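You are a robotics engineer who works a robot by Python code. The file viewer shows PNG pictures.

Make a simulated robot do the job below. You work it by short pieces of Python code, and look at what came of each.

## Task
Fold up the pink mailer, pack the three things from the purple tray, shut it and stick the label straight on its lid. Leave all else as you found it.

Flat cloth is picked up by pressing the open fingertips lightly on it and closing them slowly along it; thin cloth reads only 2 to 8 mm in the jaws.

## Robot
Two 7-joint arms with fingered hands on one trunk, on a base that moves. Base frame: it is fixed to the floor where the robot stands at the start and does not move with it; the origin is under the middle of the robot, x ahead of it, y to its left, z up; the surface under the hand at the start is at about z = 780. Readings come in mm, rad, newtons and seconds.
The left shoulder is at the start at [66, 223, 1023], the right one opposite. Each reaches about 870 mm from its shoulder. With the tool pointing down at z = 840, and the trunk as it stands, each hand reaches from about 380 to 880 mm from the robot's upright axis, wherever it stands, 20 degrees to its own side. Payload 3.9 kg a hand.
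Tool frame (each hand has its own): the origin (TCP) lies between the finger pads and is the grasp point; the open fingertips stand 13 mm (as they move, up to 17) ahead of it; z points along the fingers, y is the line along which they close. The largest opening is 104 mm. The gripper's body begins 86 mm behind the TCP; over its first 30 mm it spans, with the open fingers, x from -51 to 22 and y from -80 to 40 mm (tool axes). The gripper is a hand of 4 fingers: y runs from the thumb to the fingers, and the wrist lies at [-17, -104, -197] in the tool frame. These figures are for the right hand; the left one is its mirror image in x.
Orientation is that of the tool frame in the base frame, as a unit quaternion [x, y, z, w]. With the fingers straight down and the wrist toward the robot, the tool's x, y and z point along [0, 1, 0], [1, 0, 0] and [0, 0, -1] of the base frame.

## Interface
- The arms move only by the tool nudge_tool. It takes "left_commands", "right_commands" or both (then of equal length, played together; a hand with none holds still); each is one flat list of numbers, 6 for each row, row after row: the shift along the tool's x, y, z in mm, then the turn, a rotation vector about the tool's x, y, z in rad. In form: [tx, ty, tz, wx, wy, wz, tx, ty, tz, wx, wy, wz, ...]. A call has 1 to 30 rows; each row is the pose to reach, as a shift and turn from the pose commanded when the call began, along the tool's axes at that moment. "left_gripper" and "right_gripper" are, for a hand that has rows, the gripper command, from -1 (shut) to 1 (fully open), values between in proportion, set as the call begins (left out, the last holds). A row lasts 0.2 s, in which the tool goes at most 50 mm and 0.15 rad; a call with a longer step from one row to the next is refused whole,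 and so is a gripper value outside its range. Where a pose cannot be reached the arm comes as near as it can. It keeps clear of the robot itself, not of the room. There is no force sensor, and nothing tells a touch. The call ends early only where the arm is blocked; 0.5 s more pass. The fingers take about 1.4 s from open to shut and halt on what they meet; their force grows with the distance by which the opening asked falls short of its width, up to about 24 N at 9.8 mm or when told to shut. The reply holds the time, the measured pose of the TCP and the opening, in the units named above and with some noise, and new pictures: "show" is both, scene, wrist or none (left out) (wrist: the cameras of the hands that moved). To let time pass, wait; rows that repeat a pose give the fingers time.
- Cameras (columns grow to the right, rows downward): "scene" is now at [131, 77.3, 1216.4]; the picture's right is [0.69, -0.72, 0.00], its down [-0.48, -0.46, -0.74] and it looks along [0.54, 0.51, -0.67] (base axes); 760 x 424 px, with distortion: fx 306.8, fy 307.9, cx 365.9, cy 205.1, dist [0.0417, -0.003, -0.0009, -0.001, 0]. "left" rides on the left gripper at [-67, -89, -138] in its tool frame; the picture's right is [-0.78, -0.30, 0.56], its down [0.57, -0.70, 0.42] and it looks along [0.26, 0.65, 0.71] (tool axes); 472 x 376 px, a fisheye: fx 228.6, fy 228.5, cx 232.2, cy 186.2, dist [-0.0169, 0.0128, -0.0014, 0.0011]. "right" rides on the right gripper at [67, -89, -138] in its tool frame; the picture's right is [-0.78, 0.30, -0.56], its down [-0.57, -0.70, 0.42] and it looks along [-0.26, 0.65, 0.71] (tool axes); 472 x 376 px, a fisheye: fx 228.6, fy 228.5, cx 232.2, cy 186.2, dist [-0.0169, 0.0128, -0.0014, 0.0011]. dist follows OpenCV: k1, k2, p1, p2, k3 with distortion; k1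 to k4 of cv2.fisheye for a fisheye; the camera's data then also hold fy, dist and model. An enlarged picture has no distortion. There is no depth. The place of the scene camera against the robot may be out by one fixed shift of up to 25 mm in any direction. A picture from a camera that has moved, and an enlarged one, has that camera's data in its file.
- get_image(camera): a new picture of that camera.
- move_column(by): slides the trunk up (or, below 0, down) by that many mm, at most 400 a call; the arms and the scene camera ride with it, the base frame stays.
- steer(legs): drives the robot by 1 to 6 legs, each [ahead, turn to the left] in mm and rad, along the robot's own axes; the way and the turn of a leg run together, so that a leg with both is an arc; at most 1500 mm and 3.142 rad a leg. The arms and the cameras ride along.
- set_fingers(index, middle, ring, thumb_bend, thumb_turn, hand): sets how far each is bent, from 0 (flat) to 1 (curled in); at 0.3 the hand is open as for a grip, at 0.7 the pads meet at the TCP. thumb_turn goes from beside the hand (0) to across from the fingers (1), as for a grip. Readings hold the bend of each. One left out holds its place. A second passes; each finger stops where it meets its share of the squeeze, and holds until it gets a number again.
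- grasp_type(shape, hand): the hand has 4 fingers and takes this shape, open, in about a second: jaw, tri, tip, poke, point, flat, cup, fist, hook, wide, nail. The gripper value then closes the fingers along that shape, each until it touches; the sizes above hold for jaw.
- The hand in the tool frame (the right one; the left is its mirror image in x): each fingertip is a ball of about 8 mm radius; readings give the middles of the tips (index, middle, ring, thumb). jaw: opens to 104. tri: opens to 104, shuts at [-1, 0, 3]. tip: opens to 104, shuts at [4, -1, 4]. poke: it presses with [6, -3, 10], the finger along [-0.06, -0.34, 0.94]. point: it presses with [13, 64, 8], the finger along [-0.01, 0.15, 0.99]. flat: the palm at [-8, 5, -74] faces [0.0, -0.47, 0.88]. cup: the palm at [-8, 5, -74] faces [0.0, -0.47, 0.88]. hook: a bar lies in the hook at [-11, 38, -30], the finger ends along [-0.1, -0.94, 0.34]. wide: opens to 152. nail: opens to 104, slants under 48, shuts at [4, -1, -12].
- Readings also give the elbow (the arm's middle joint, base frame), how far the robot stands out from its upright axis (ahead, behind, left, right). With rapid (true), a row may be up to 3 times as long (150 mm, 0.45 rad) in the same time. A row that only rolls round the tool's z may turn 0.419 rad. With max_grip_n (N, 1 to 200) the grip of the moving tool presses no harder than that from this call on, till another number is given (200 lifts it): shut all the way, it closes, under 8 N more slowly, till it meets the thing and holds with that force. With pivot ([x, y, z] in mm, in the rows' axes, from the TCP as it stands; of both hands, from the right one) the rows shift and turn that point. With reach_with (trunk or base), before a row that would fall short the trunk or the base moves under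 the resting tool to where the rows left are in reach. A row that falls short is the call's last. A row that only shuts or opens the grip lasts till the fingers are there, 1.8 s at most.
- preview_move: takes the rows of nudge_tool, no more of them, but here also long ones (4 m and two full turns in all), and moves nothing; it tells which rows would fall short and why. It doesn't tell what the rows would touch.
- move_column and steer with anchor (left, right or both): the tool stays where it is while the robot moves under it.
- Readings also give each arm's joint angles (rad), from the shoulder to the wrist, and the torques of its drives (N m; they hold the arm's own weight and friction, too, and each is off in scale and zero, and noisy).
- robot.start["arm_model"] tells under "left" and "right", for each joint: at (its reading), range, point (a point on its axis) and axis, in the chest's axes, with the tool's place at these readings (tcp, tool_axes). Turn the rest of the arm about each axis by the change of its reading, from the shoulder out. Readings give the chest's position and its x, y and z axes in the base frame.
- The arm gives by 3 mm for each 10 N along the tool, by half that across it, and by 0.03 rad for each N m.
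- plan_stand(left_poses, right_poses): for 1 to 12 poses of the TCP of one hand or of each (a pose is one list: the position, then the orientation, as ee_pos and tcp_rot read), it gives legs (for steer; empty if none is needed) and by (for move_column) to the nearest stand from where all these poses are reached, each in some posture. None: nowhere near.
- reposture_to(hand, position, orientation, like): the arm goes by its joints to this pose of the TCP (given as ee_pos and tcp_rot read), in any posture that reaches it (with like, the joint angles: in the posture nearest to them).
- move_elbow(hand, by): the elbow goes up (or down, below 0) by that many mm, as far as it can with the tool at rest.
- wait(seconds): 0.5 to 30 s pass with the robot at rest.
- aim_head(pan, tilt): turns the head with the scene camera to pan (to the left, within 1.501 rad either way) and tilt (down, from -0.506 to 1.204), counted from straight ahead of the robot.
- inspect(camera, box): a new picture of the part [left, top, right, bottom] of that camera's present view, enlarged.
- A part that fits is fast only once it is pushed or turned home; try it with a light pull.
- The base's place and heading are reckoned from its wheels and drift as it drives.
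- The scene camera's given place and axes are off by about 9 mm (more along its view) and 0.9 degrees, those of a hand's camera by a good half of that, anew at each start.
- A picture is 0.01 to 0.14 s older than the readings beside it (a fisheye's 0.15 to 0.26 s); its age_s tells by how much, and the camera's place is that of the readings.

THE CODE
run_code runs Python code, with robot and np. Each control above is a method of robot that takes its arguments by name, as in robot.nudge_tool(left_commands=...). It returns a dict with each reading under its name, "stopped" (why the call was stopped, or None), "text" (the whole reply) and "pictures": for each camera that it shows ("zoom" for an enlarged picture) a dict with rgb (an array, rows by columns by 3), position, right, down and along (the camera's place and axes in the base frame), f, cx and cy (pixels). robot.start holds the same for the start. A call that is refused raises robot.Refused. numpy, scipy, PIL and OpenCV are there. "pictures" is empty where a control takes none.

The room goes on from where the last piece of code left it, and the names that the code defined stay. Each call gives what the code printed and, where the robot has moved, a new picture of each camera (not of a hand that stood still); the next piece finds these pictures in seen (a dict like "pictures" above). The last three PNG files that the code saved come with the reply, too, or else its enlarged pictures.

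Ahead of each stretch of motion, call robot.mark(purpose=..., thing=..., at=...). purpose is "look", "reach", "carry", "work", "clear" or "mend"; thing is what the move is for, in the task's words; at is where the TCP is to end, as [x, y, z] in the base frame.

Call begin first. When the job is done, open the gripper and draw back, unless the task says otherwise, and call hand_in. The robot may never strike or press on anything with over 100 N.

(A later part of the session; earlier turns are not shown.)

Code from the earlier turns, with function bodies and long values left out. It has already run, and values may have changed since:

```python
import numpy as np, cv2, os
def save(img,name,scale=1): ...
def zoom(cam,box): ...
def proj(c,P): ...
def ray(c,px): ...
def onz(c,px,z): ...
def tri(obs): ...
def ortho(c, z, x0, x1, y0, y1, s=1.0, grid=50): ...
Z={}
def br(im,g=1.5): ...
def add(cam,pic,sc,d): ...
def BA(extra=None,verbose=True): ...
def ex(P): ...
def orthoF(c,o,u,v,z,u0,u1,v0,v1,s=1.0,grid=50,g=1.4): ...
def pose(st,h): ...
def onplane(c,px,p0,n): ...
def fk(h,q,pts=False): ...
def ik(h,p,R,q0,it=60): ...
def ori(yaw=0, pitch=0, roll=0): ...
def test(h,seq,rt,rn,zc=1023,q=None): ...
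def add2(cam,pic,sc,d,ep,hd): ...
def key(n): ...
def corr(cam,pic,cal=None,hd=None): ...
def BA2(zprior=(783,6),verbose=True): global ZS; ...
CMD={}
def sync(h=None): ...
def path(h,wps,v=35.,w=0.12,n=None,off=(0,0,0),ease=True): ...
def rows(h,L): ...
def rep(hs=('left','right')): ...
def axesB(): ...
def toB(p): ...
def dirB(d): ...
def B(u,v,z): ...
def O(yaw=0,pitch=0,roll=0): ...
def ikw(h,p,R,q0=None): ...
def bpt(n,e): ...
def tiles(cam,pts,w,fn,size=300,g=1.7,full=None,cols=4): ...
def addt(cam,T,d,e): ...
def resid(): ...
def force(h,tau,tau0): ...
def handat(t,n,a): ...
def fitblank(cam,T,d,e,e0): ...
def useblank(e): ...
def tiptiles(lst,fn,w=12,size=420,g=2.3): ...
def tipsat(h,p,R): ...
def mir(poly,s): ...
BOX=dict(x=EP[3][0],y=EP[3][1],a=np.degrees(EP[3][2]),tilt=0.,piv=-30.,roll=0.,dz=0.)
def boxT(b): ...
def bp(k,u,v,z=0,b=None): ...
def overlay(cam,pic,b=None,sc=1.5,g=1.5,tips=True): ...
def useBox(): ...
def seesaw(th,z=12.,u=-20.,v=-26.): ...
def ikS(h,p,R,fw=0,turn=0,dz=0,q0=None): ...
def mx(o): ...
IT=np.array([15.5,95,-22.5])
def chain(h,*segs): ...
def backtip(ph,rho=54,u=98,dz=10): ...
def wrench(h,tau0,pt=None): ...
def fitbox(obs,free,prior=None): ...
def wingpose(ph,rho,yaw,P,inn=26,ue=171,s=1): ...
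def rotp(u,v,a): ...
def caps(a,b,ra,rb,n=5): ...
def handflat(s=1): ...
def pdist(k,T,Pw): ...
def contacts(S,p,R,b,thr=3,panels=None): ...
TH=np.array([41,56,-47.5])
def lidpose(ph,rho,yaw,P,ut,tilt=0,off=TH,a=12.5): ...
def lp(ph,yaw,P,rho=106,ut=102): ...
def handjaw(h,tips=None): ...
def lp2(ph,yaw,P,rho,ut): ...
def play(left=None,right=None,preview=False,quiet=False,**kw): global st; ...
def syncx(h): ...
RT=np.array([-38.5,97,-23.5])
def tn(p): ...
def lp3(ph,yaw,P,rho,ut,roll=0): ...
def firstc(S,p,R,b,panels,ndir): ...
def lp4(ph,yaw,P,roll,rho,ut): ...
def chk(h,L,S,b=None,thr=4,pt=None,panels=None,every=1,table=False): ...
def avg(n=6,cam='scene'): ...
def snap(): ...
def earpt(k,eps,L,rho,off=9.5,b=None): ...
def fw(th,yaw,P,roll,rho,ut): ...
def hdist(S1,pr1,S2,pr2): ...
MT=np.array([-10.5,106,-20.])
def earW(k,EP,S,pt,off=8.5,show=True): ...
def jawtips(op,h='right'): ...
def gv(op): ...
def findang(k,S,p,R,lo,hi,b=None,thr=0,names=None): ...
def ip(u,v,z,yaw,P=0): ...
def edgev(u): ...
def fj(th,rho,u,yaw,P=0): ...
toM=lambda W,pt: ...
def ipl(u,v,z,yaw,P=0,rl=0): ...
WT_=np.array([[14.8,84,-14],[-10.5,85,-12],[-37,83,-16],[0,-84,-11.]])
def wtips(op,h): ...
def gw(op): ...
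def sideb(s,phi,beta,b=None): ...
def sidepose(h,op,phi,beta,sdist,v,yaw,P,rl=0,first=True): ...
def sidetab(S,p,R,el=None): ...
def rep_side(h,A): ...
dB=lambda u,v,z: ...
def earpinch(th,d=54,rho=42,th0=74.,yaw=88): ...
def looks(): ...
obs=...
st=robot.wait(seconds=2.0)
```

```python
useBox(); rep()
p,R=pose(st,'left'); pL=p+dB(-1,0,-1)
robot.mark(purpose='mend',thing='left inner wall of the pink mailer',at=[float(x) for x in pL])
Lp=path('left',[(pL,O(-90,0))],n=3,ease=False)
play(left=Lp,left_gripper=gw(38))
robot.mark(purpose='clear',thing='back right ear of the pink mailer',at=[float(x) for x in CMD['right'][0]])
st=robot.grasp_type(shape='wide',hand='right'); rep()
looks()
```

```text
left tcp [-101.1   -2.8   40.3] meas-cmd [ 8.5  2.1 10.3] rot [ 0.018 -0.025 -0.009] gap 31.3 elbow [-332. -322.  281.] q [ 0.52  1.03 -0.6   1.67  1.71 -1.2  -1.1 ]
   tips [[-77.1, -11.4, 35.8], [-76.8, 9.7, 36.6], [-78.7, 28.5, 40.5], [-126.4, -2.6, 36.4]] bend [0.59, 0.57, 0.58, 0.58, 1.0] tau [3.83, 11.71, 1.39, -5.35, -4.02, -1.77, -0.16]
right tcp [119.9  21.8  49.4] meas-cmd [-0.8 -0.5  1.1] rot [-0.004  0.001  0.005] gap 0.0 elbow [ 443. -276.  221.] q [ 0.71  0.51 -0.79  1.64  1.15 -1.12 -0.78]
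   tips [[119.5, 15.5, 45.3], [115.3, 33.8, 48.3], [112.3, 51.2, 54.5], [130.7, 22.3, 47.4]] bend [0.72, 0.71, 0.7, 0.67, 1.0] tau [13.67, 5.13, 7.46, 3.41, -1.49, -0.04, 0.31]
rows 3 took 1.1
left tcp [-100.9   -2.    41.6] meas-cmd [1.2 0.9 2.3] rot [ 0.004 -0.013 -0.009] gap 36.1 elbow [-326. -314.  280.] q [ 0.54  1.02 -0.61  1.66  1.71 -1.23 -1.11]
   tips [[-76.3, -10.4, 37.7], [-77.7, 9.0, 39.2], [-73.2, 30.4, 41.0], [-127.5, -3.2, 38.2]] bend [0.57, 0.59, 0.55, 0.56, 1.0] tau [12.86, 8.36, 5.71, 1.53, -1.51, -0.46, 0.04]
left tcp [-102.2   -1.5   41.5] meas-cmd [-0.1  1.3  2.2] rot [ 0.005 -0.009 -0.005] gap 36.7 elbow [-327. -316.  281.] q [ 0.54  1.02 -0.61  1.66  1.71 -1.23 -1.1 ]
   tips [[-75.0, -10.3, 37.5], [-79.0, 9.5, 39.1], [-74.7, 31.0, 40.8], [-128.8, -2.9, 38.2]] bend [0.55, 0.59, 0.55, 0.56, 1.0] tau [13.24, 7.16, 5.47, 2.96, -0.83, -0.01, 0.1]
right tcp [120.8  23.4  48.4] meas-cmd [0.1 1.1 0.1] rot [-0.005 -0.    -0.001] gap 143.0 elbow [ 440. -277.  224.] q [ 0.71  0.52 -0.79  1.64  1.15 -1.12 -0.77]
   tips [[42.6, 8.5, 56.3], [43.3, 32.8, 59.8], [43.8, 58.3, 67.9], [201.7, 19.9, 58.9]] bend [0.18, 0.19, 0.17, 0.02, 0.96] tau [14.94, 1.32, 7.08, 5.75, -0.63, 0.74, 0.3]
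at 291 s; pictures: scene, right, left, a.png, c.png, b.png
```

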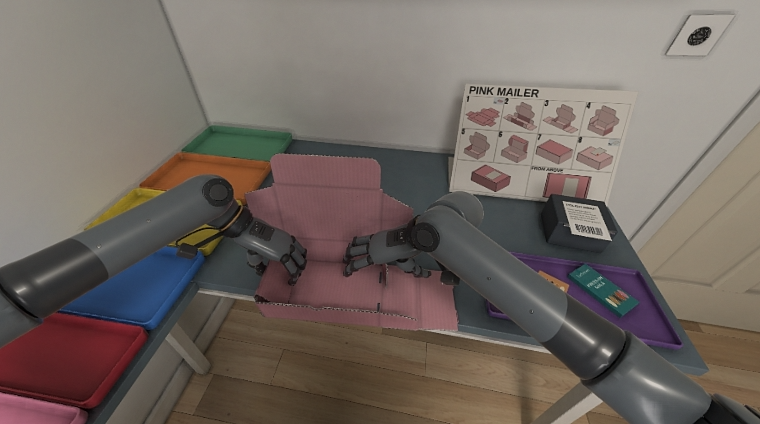

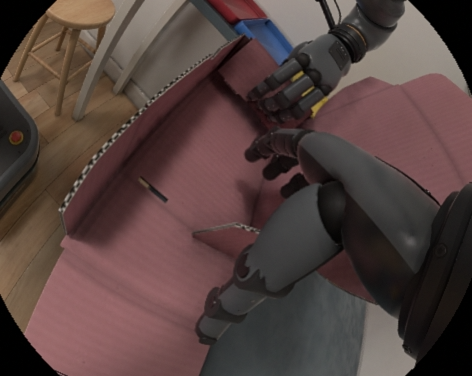

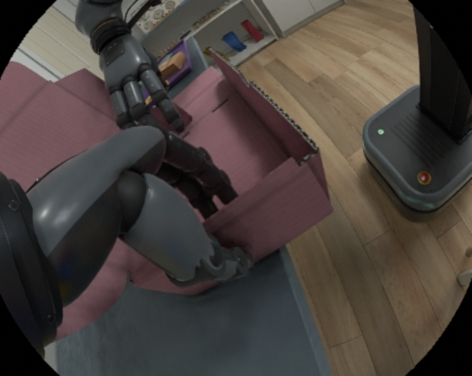

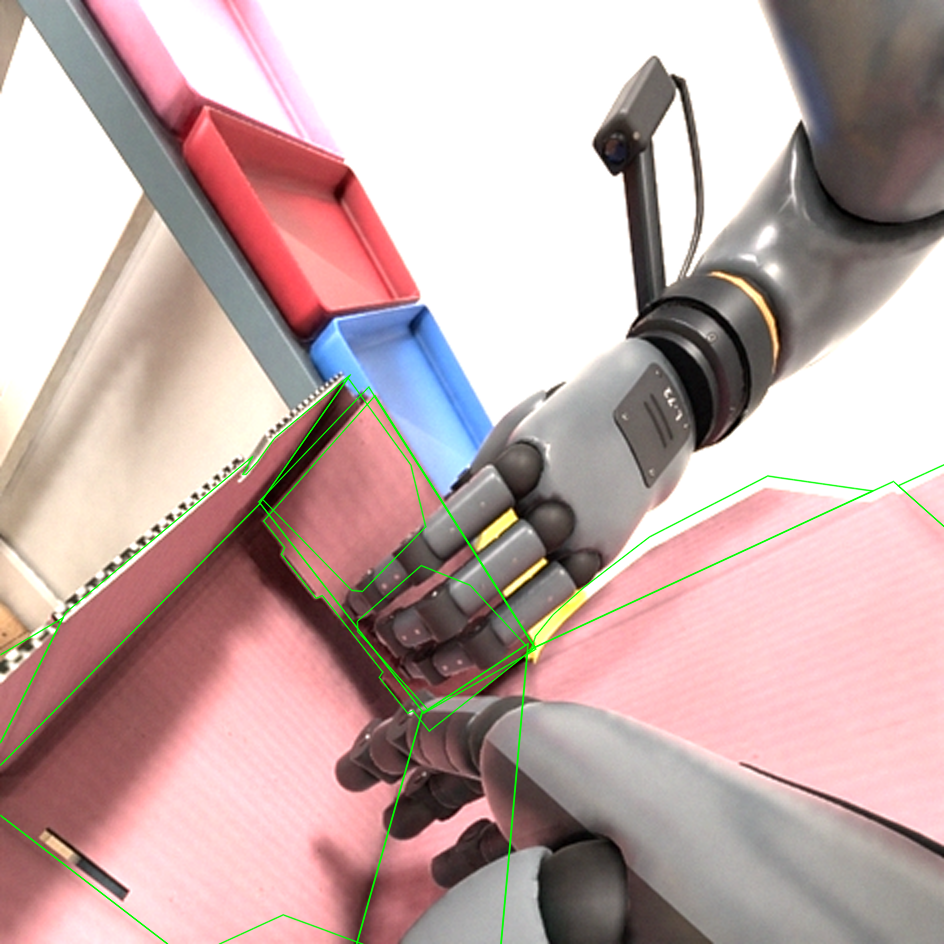

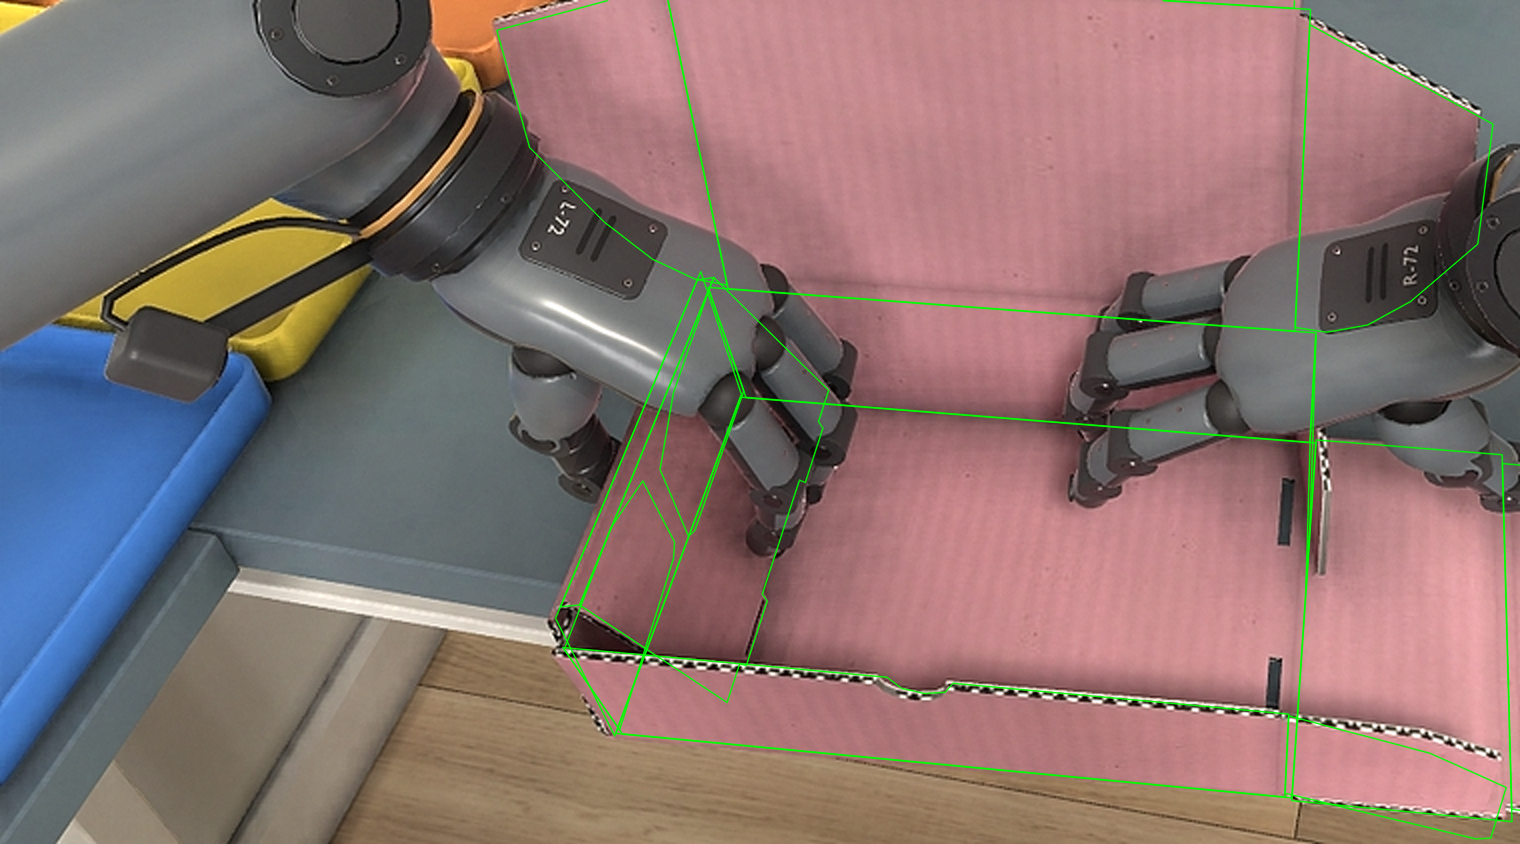

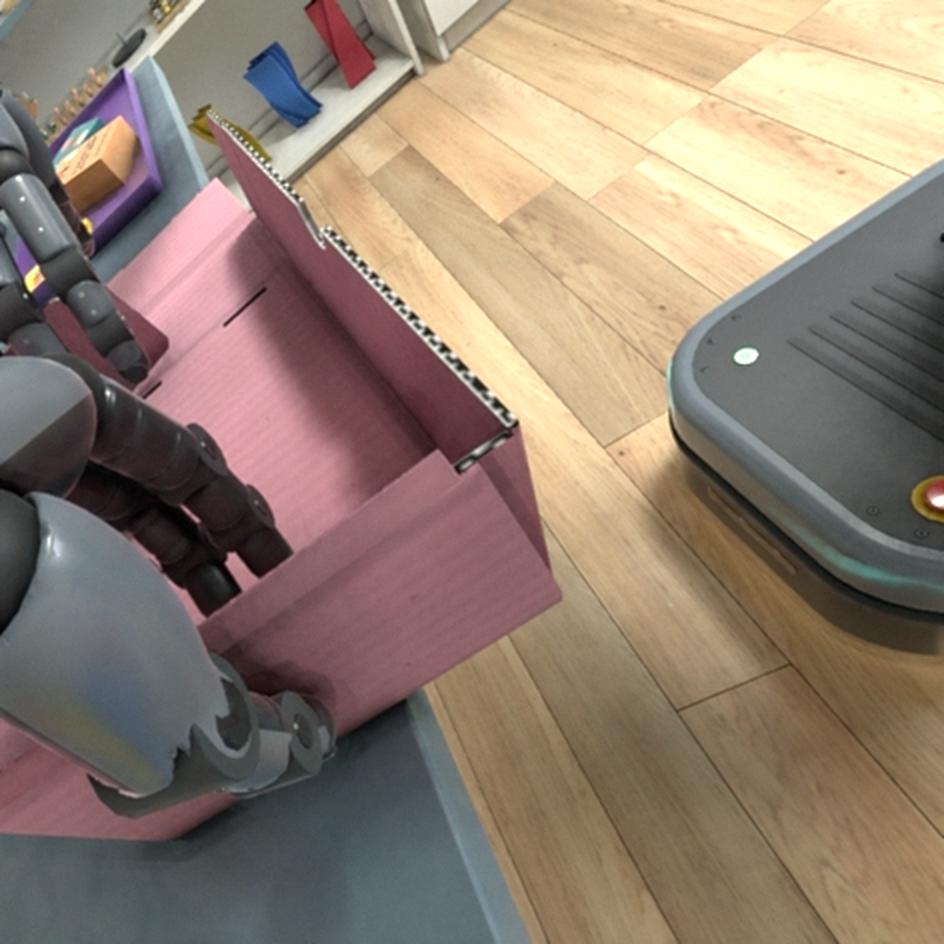

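```python
Z['r2']=zoom('right',[150,170,290,310]); save(overlay('right',Z['r2'],sc=2,g=2.6),'a.png')
Z['s2']=zoom('scene',[365,262,400,322]); save(overlay('scene',Z['s2'],sc=2,g=2.0),'b.png')
Z['r3']=zoom('right',[40,130,200,290]); save(overlay('right',Z['r3'],sc=2,g=2.4),'c.png')
```

```text
at 291 s; pictures: a.png, b.png, c.png
```

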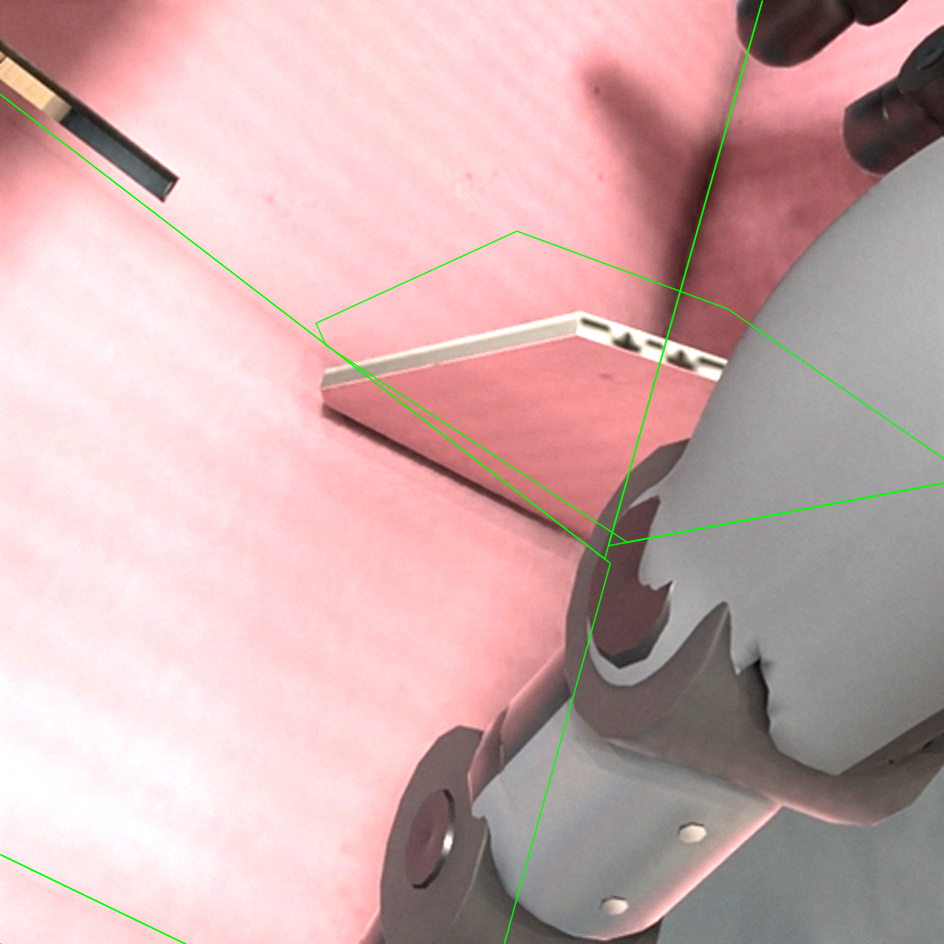

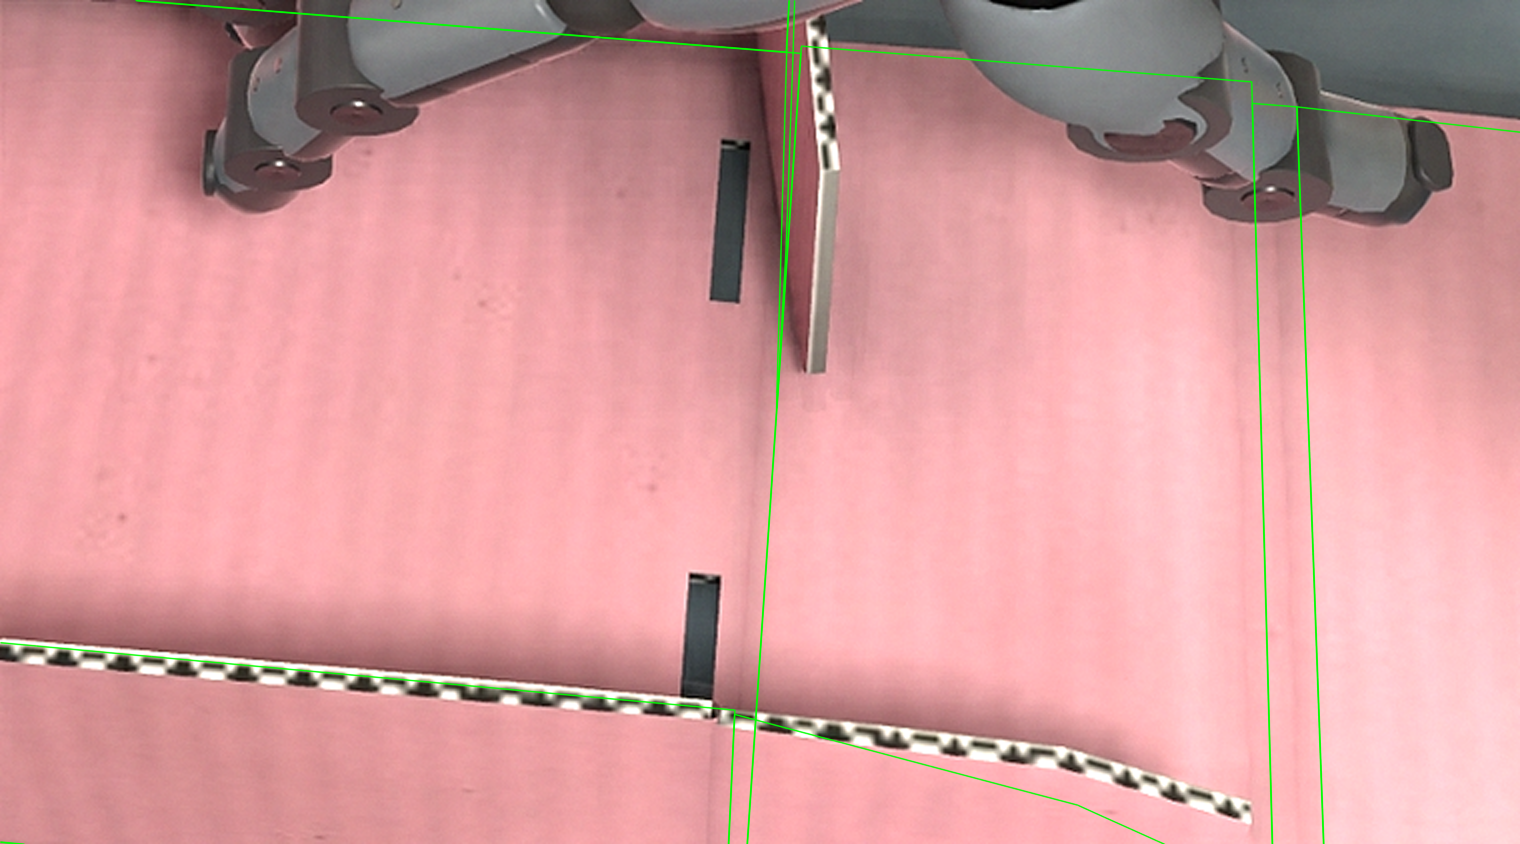

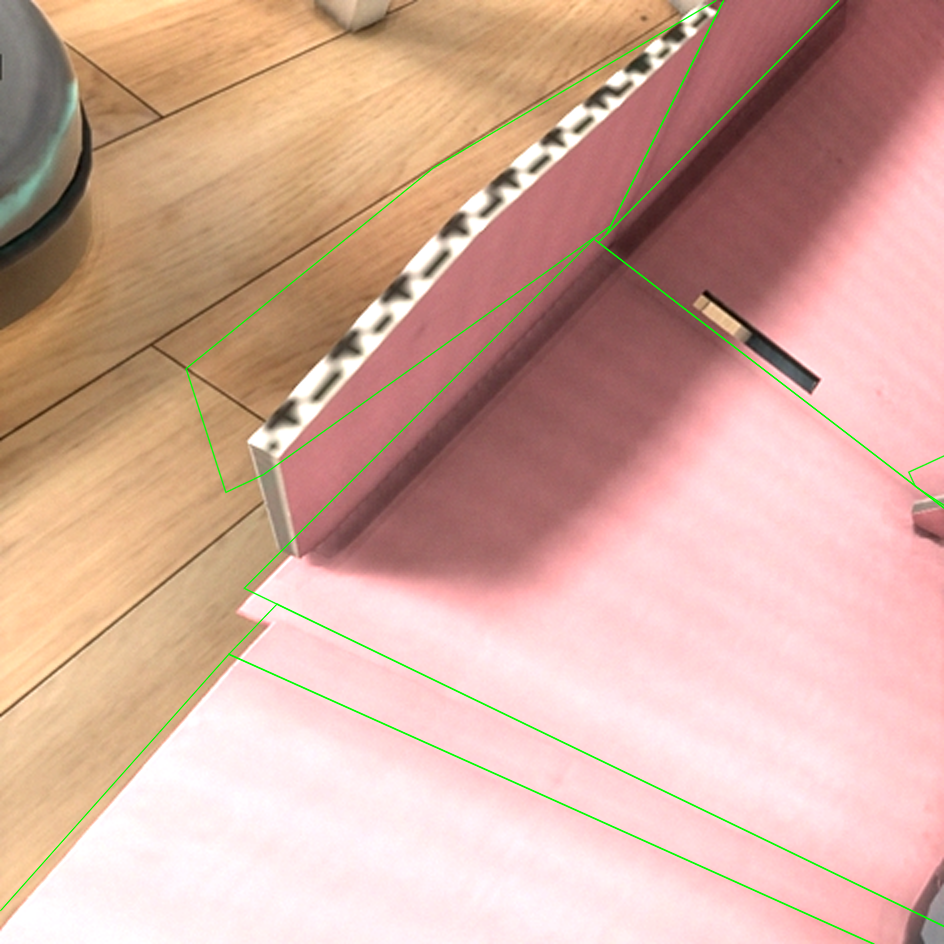

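```python
BOX.update(Bk=86.,lid=0.,eBR=83.,eFR=0.)
obs=[('scene',Z['s2'],2,{('floor',111.6,53):(735,141),('floor',111.6,25):(725,302),('floor',111.6,-25):(705,574),('eBR',184.6,130,-1.5):(830,168),('eBR',184.6,83,-1.5):(815,372),('F',115.6,-146.4,-1.5):(713,710),('eFR',184.6,-128.4,-1.5):(1250,812),('eFR',159.9,-141.4,-1.5):(1066,756)}),
('right',Z['r2'],2,{('eBR',184.6,130,-1.5):(578,323),('eBR',184.6,83,-1.5):(323,379),('floor',111.6,-25):(171,188)}),
('right',Z['r3'],2,{('eFR',184.6,-128.4,-1.5):(264,449),('floor',111.6,-53):(700,297),('floor',111.6,-25):(816,386),('oR',191.8,-75.3,0):(238,610)}),
('scene',Z['z2'],2,{('wL',-171,263.5,0):(495,23),('F',-115.6,-74.3,-3):(612,737),('F',-115.6,-146.4,-1.5):(556,653),('wR',171,263.5,-1.5):(1480,110),('wR',107.8,286,-1.5):(1301,15)})]
fitbox(obs,['x','y','a','F','Bk','eBR','eFR','wR'])
save(overlay('scene',Z['z2'],sc=2),'c.png'); save(overlay('scene',Z['s2'],sc=2,g=2.0),'b.png'); save(overlay('right',Z['r2'],sc=2,g=2.6),'a.png')
useBox()
for pt_ in [(115.6,146.5,-1.5),(140,144.6,-1.5),(160.4,143,-1.5),(184.6,130,-1.5)]: print(pt_,np.round(toB(bp('eBR',*pt_)),1))
print(np.round(toB(bp('F',105,-146.4,-3)),1)); rep()
```

```text
{'x': 238.0, 'y': 456.7, 'a': 19.2, 'F': 82.1, 'Bk': 87.9, 'eBR': 82.3, 'eFR': -0.2, 'wR': 16.0} origin in frame [-2.   0.8] rms 1.26
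(115.6, 146.5, -1.5) [117.1  77.2  75. ]
(140, 144.6, -1.5) [120.3  52.9  74. ]
(160.4, 143, -1.5) [123.1  32.7  73.2]
(184.6, 130, -1.5) [126.3   8.2  61.1]
[105.  -87.2  73.9]
left tcp [-100.3   -1.8   41.5] meas-cmd [-0.1  1.3  2.2] rot [ 0.005 -0.009 -0.005] gap 36.7 elbow [-327. -315.  281.] q [ 0.54  1.02 -0.61  1.66  1.71 -1.23 -1.1 ]
   tips [[-73.1, -10.7, 37.5], [-77.0, 9.1, 39.1], [-72.5, 30.6, 40.8], [-126.9, -3.0, 38.2]] bend [0.55, 0.59, 0.55, 0.56, 1.0] tau [13.24, 7.16, 5.47, 2.96, -0.83, -0.01, 0.1]
right tcp [122.9  21.9  48.4] meas-cmd [0.1 1.1 0.1] rot [-0.005 -0.    -0.001] gap 143.0 elbow [ 441. -280.  224.] q [ 0.71  0.52 -0.79  1.64  1.15 -1.12 -0.77]
   tips [[44.6, 7.4, 56.3], [45.5, 31.7, 59.8], [46.1, 57.2, 67.9], [203.8, 18.0, 58.9]] bend [0.18, 0.19, 0.17, 0.02, 0.96] tau [14.94, 1.32, 7.08, 5.75, -0.63, 0.74, 0.3]
at 291 s; pictures: c.png, b.png, a.png
```

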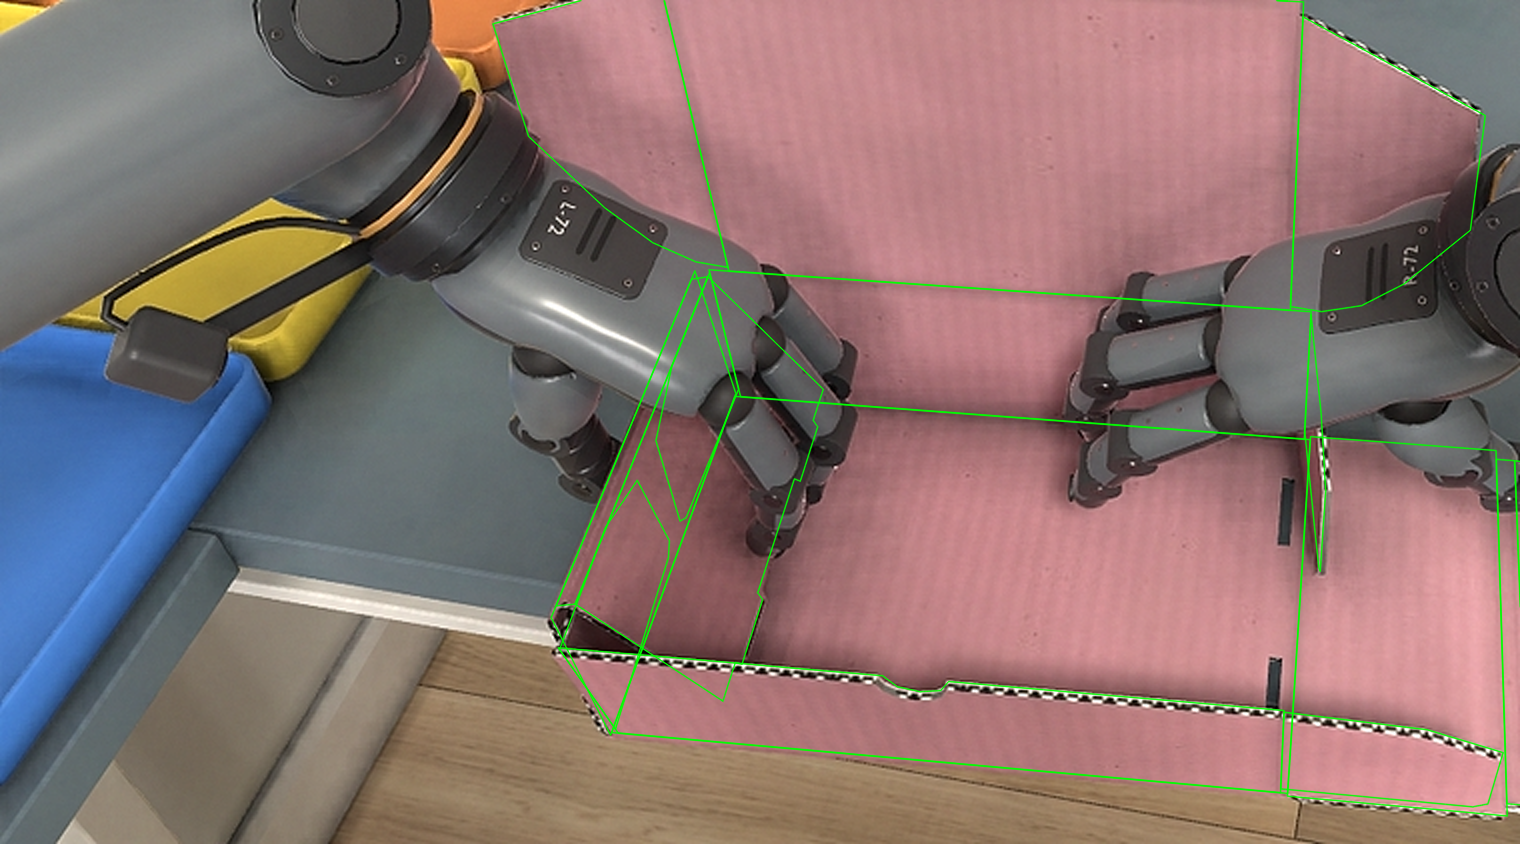

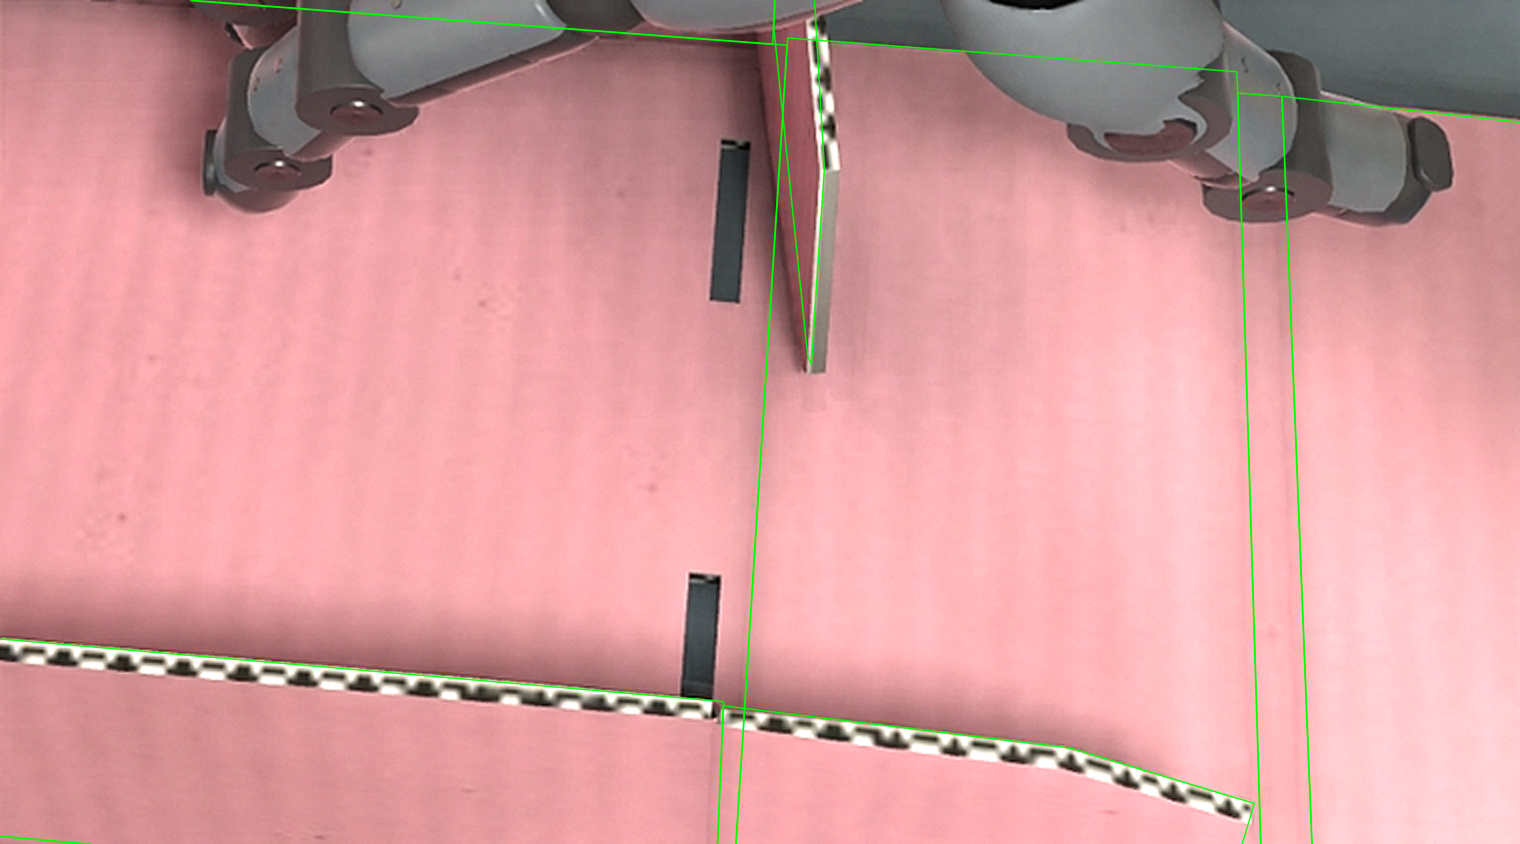

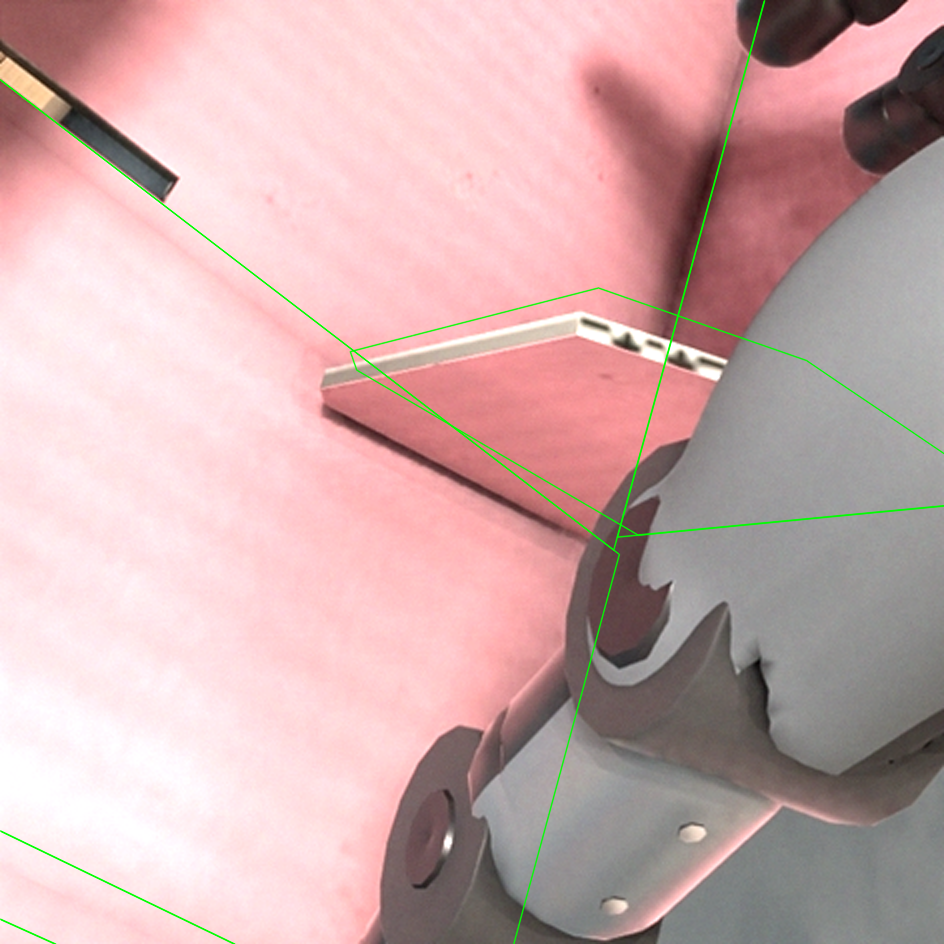

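```python
T124=wtips(124,'right'); S124=handjaw('right',T124); print(T124)
for P_ in (8,-8):
    R=O(0,P_); print(P_,np.round(dirB(R@(T124[3]-T124[1])),1))
```

```text
[[ 13.167  69.883  -1.186]
 [-10.792  70.3     0.231]
 [-35.833  69.467  -3.769]
 [  0.    -70.175  -1.102]]
8 [ -10.8 -138.9   20.9]
-8 [ -10.8 -139.3  -18.2]
at 291 s; pictures: none, as the robot has not moved
```

```python
RZ=O(0,-8); pZ=B(121.5,42,88)-RZ@T124[1]; print(np.round(toB(pZ),1),np.round(toB(pZ+RZ@T124[3]),1))
LZ=path('right',[(B(120,10,78),O(80,0,5)),(B(114,-15,92),O(50,0,0)),(B(111,-26,90),O(18,-4,0)),(pZ,RZ)],v=30,w=0.13)
chk('right',LZ,S124,thr=8,pt=T124[3]); play(right=LZ,preview=True)
```

```text
[110.7 -27.6  78.4] [110.7 -97.3  69.8]
0 [192  15  58] e0 q4 1.64 el [ 457 -263  254] {}
1 [191   9  67] e0 q4 1.62 el [ 460 -253  271] {'flange-wR': 5.9}
2 [190   2  76] e0 q4 1.59 el [ 458 -246  281] {'flange-wR': 2.9}
3 [188  -8  81] e0 q4 1.62 el [ 463 -247  285] {'flange-wR': 8.0}
4 [184 -21  86] e0 q4 1.73 el [ 476 -253  287] {}
5 [179 -36  90] e0 q4 1.82 el [ 486 -259  289] {}
6 [174 -49  93] e0 q4 1.90 el [ 492 -265  287] {}
7 [167 -61  93] e0 q4 1.95 el [ 494 -269  282] {}
8 [160 -71  92] e0 q4 1.99 el [ 494 -274  275] {}
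9 [152 -79  90] e0 q4 2.01 el [ 492 -277  268] {}
10 [145 -86  89] e0 q4 2.02 el [ 489 -278  262] {}
11 [137 -91  87] e0 q4 2.03 el [ 483 -278  257] {'thumb-eFR': 7.2}
12 [129 -94  85] e0 q4 2.03 el [ 477 -278  250] {'thumb-eFR': 5.6}
13 [123 -96  80] e0 q4 2.01 el [ 468 -281  240] {'thumb-F': 3.4, 'thumb-eFR': 2.7}
14 [116 -97  75] e0 q4 1.99 el [ 456 -287  224] {'thumb-F': 0.4, 'thumb-eFR': 0.8}
15 [111 -97  70] e0 q4 1.95 el [ 440 -300  203] {'middle-eBR': 5.9, 'thumb-F': 1.1, 'thumb-eFR': 2.1}
16 rows; every row is in reach
at 291 s; pictures: scene
```

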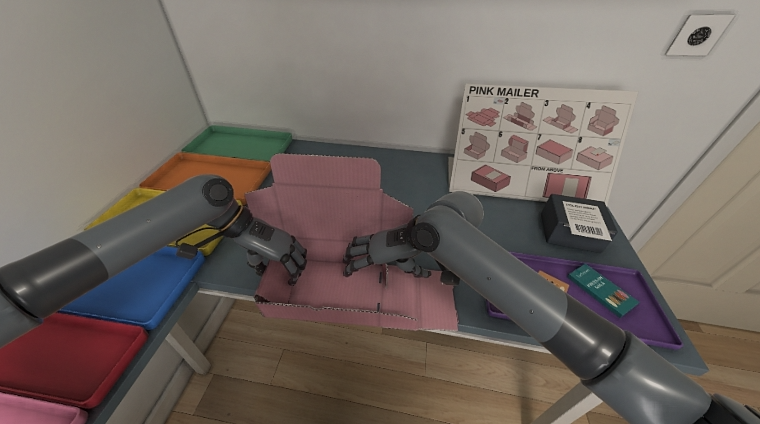

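```python
T134=wtips(134,'right'); S134=handjaw('right',T134)
RZ=O(-3,-8); pZ=B(121.5,42,88)-RZ@T134[1]; print(np.round(toB(pZ),1),np.round(toB(pZ+RZ@T134[3]),1))
LZ=path('right',[(B(120,4,74),O(80,0,4)),(B(114,-20,90),O(50,0,0)),(B(109,-33,88),O(18,-4,0)),(pZ,RZ)],v=32,w=0.135)
chk('right',LZ,S134,thr=6,pt=T134[3])
robot.mark(purpose='reach',thing='front wall of the pink mailer',at=[float(x) for x in pZ])
play(right=LZ,right_gripper=gw(134))
Z['z2']=zoom('scene',[230,190,430,335]); save(overlay('scene',Z['z2'],sc=2),'c.png')
Z['r2']=zoom('right',[100,40,340,280]); save(overlay('right',Z['r2'],sc=2,g=2.4),'a.png')
Z['lc']=zoom('left',[140,50,260,170]); save(overlay('left',Z['lc'],sc=2,g=2.0),'b.png')
```

```text
[106.9 -31.7  74.3] [ 103.  -106.5   67.5]
0 [197  12  60] e0 q4 1.65 el [ 459 -265  253] {}
1 [196   3  68] e0 q4 1.64 el [ 463 -256  270] {}
2 [195  -6  76] e0 q4 1.62 el [ 462 -250  279] {}
3 [192 -18  81] e0 q4 1.68 el [ 471 -253  283] {}
4 [188 -32  86] e0 q4 1.78 el [ 482 -259  285] {}
5 [183 -47  91] e0 q4 1.87 el [ 491 -264  286] {}
6 [176 -60  93] e0 q4 1.93 el [ 495 -269  283] {}
7 [169 -72  93] e0 q4 1.98 el [ 496 -274  277] {}
8 [160 -83  92] e0 q4 2.01 el [ 495 -278  269] {}
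9 [151 -93  90] e0 q4 2.03 el [ 492 -281  262] {}
10 [ 142 -100   89] e0 q4 2.04 el [ 487 -282  256] {}
11 [ 133 -104   87] e0 q4 2.04 el [ 480 -281  250] {}
12 [ 125 -106   83] e0 q4 2.03 el [ 472 -282  242] {}
13 [ 117 -107   78] e0 q4 2.01 el [ 460 -285  230] {}
14 [ 110 -107   73] e0 q4 1.97 el [ 445 -293  212] {}
15 [ 103 -107   68] e0 q4 1.92 el [ 423 -311  186] {'middle-eBR': 5.9}
rows 16 took 3.7
right tcp [106.4 -31.   74.1] meas-cmd [-0.5  0.7 -0.2] rot [-0.007  0.001 -0.007] gap 135.2 elbow [ 382. -355.  150.] q [ 0.41  0.26 -0.96  1.88 -0.21 -1.52  1.1 ]
   tips [[96.8, 43.1, 90.8], [121.9, 39.9, 89.9], [146.9, 40.4, 92.7], [102.0, -107.2, 69.7]] bend [0.21, 0.22, 0.19, 0.04, 0.97] tau [9.67, -3.58, 3.85, 7.46, -1.44, 0.36, 0.37]
at 294 s; pictures: scene, right, c.png, a.png, b.png
```

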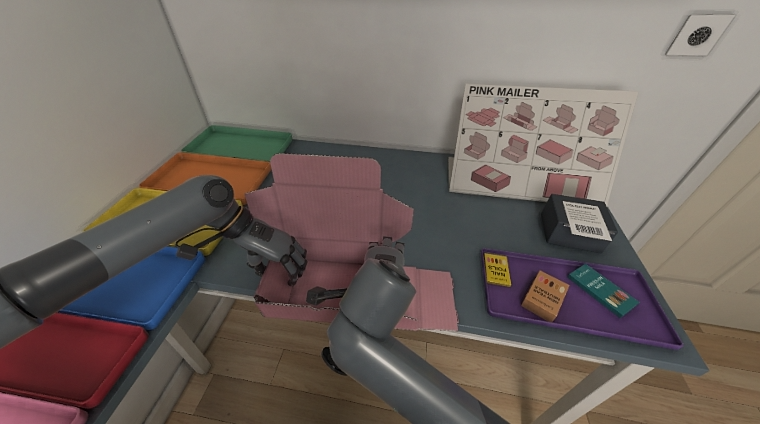

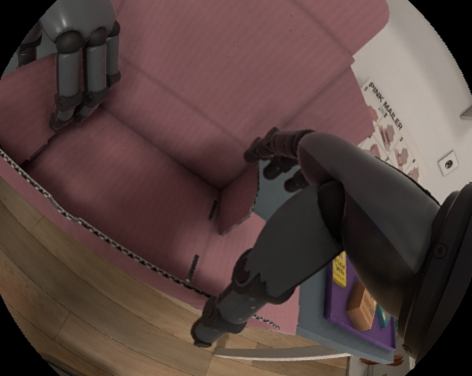

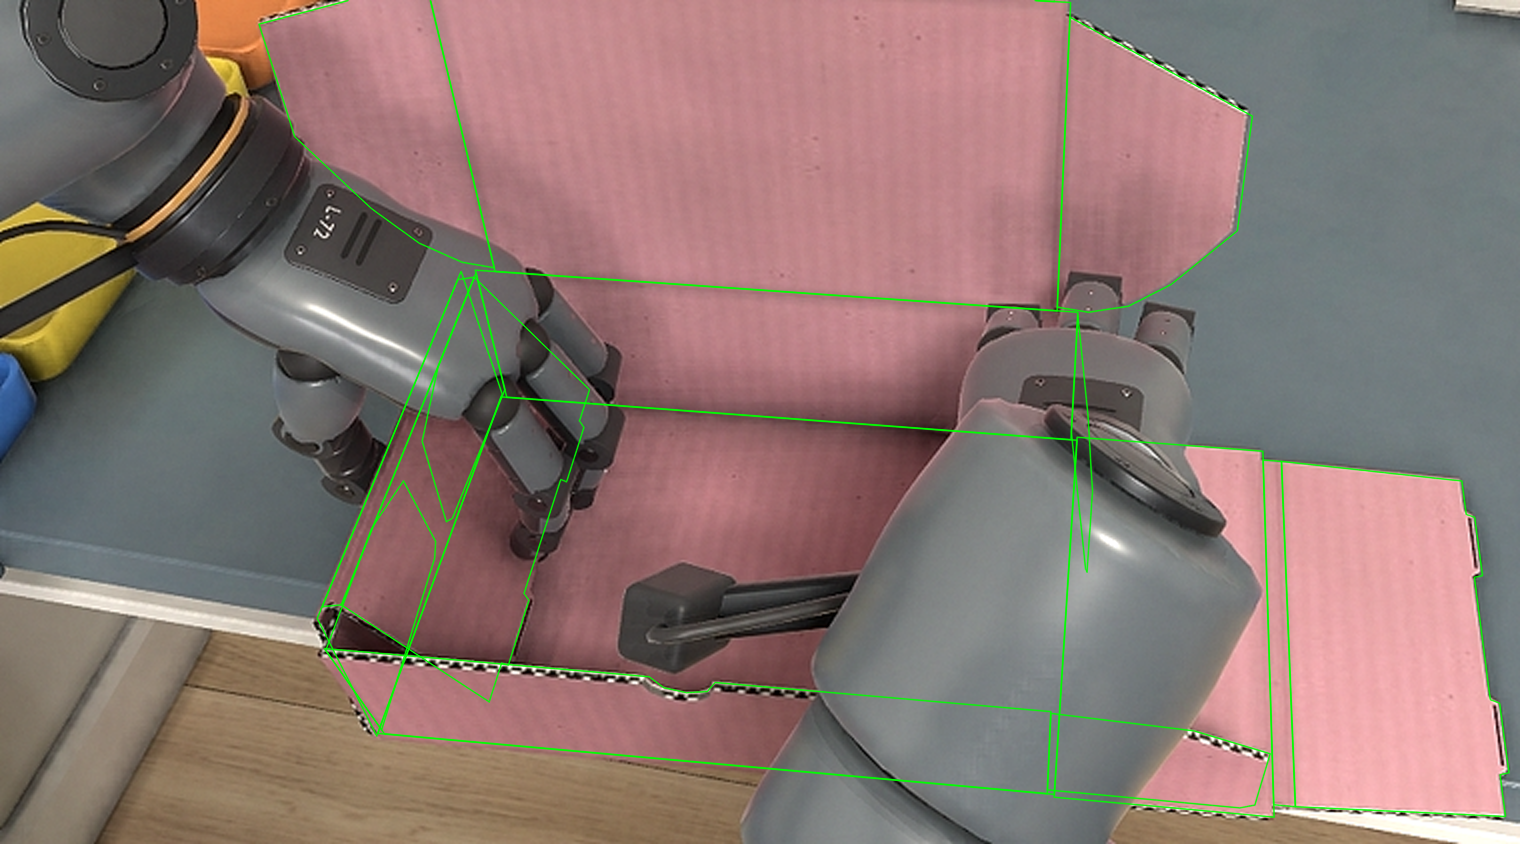

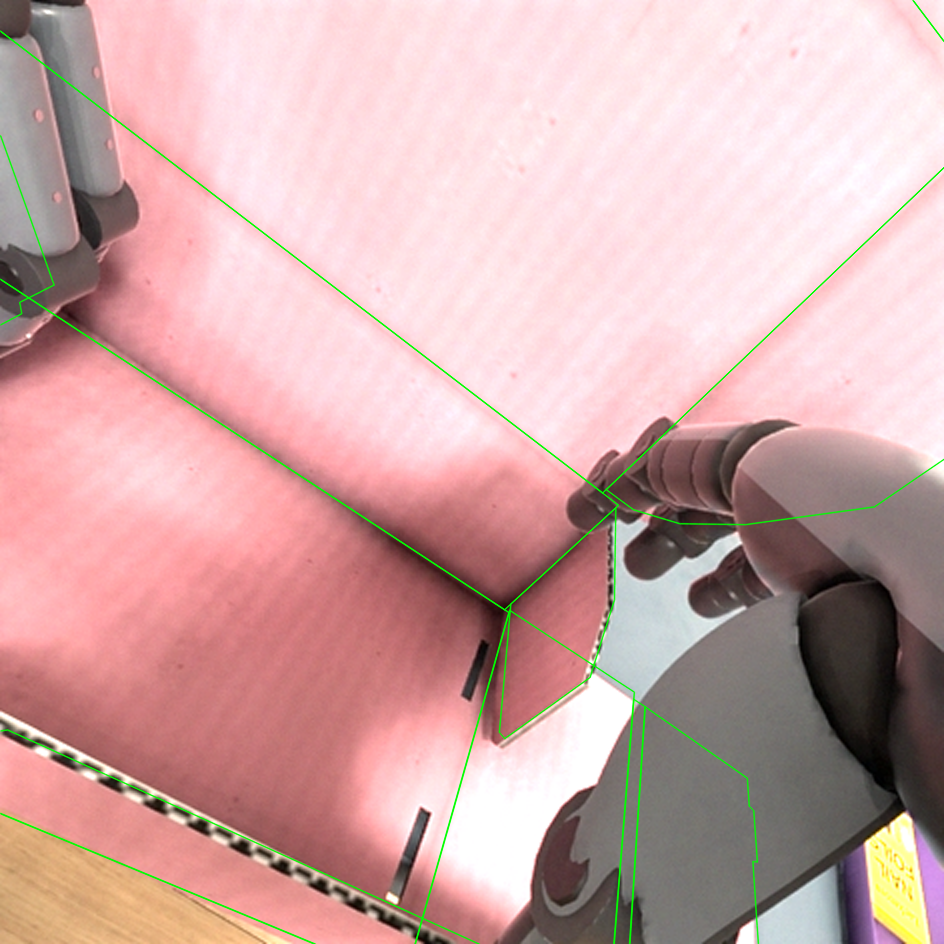

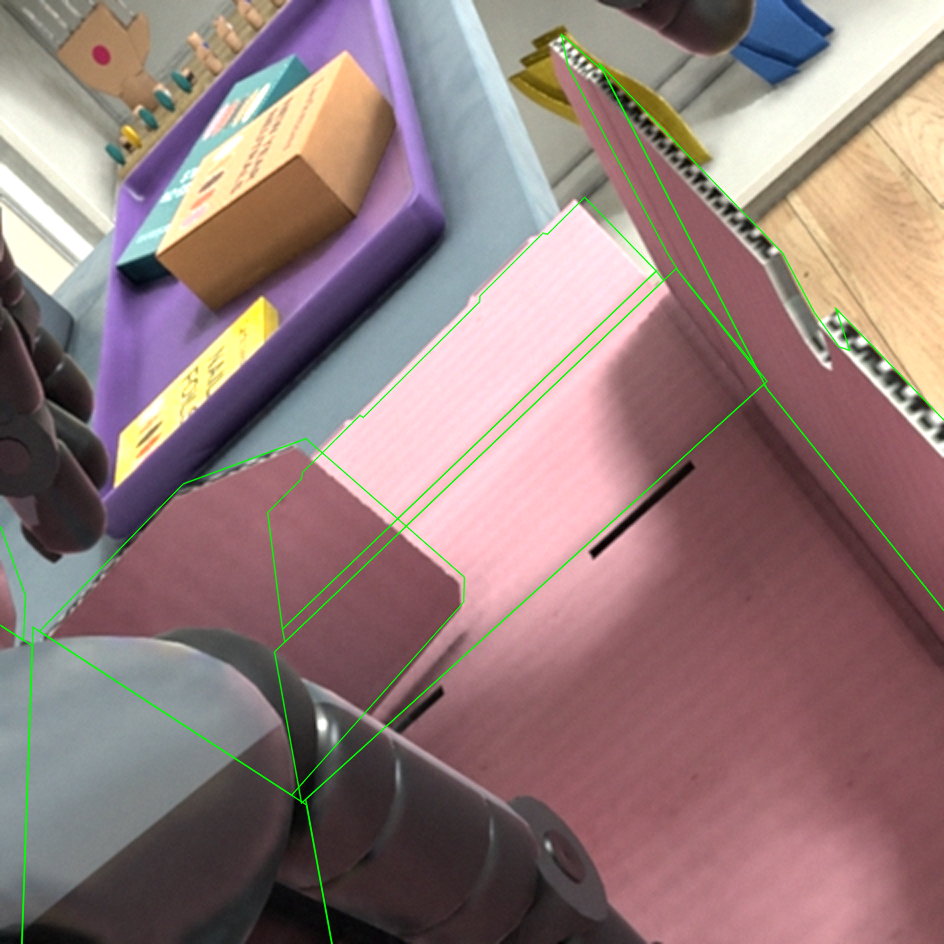

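```python
pc,Rc=CMD['right']; p,R=pose(st,'right'); mid=p+R@np.array(st['right_fingertips'][1])
d1=B(121.7,39.5,78.5)-(mid+Rc@(wtips(122,'right')[1]-T134[1]))
print(np.round(dirB(d1),1))
robot.mark(purpose='work',thing='front wall of the pink mailer',at=[float(x) for x in pc+d1+dB(0,4.5,1.5)])
play(right=path('right',[(pc+d1,Rc)],n=3,ease=False),right_gripper=gw(122))
play(right=path('right',[(pc+d1+dB(0,4.5,1.5),Rc)],n=2,ease=False),right_gripper=gw(109))
rep(['left'])
Z['z2']=zoom('scene',[230,190,430,335]); save(overlay('scene',Z['z2'],sc=2),'c.png')
Z['r2']=zoom('right',[100,40,340,280]); save(overlay('right',Z['r2'],sc=2,g=2.4),'a.png')
Z['lc']=zoom('left',[150,50,400,300]); save(overlay('left',Z['lc'],sc=2,g=2.0),'b.png')
```

```text
[ 0.   5.3 -6.6]
rows 3 took 1.0
right tcp [108.  -26.2  67.8] meas-cmd [1.1 0.3 0.1] rot [ 0.001  0.    -0.006] gap 123.7 elbow [ 387. -352.  147.] q [ 0.42  0.27 -0.96  1.86 -0.21 -1.49  1.12]
   tips [[99.2, 41.6, 79.9], [122.9, 40.9, 79.5], [147.2, 38.6, 82.0], [104.2, -94.7, 62.7]] bend [0.26, 0.25, 0.24, 0.0, 0.97] tau [8.98, -1.87, 3.04, 5.92, -0.97, 0.28, 0.26]
rows 2 took 1.7
right tcp [108.5 -21.9  68.7] meas-cmd [ 1.6  0.  -0.5] rot [-0.006 -0.001 -0.006] gap 109.5 elbow [ 381. -349.  150.] q [ 0.43  0.26 -0.96  1.85 -0.2  -1.49  1.11]
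   tips [[99.3, 39.3, 74.5], [123.1, 39.3, 75.2], [147.3, 38.4, 78.2], [104.3, -83.5, 60.2]] bend [0.29, 0.29, 0.28, 0.4, 0.97] tau [10.7, -3.32, 4.05, 6.92, -1.34, 0.46, 0.24]
left tcp [-102.2   -3.1   38. ] meas-cmd [-2.1  0.  -1.3] rot [ 0.002 -0.002 -0.   ] gap 37.8 elbow [-328. -314.  283.] q [ 0.54  1.02 -0.62  1.66  1.7  -1.23 -1.1 ]
   tips [[-75.1, -11.9, 33.8], [-76.1, 8.2, 34.0], [-74.6, 29.4, 37.0], [-130.4, -3.2, 35.1]] bend [0.55, 0.55, 0.55, 0.56, 1.0] tau [13.43, 6.74, 5.6, 4.19, -0.22, -0.03, -0.07]
at 297 s; pictures: scene, right, c.png, a.png, b.png
```

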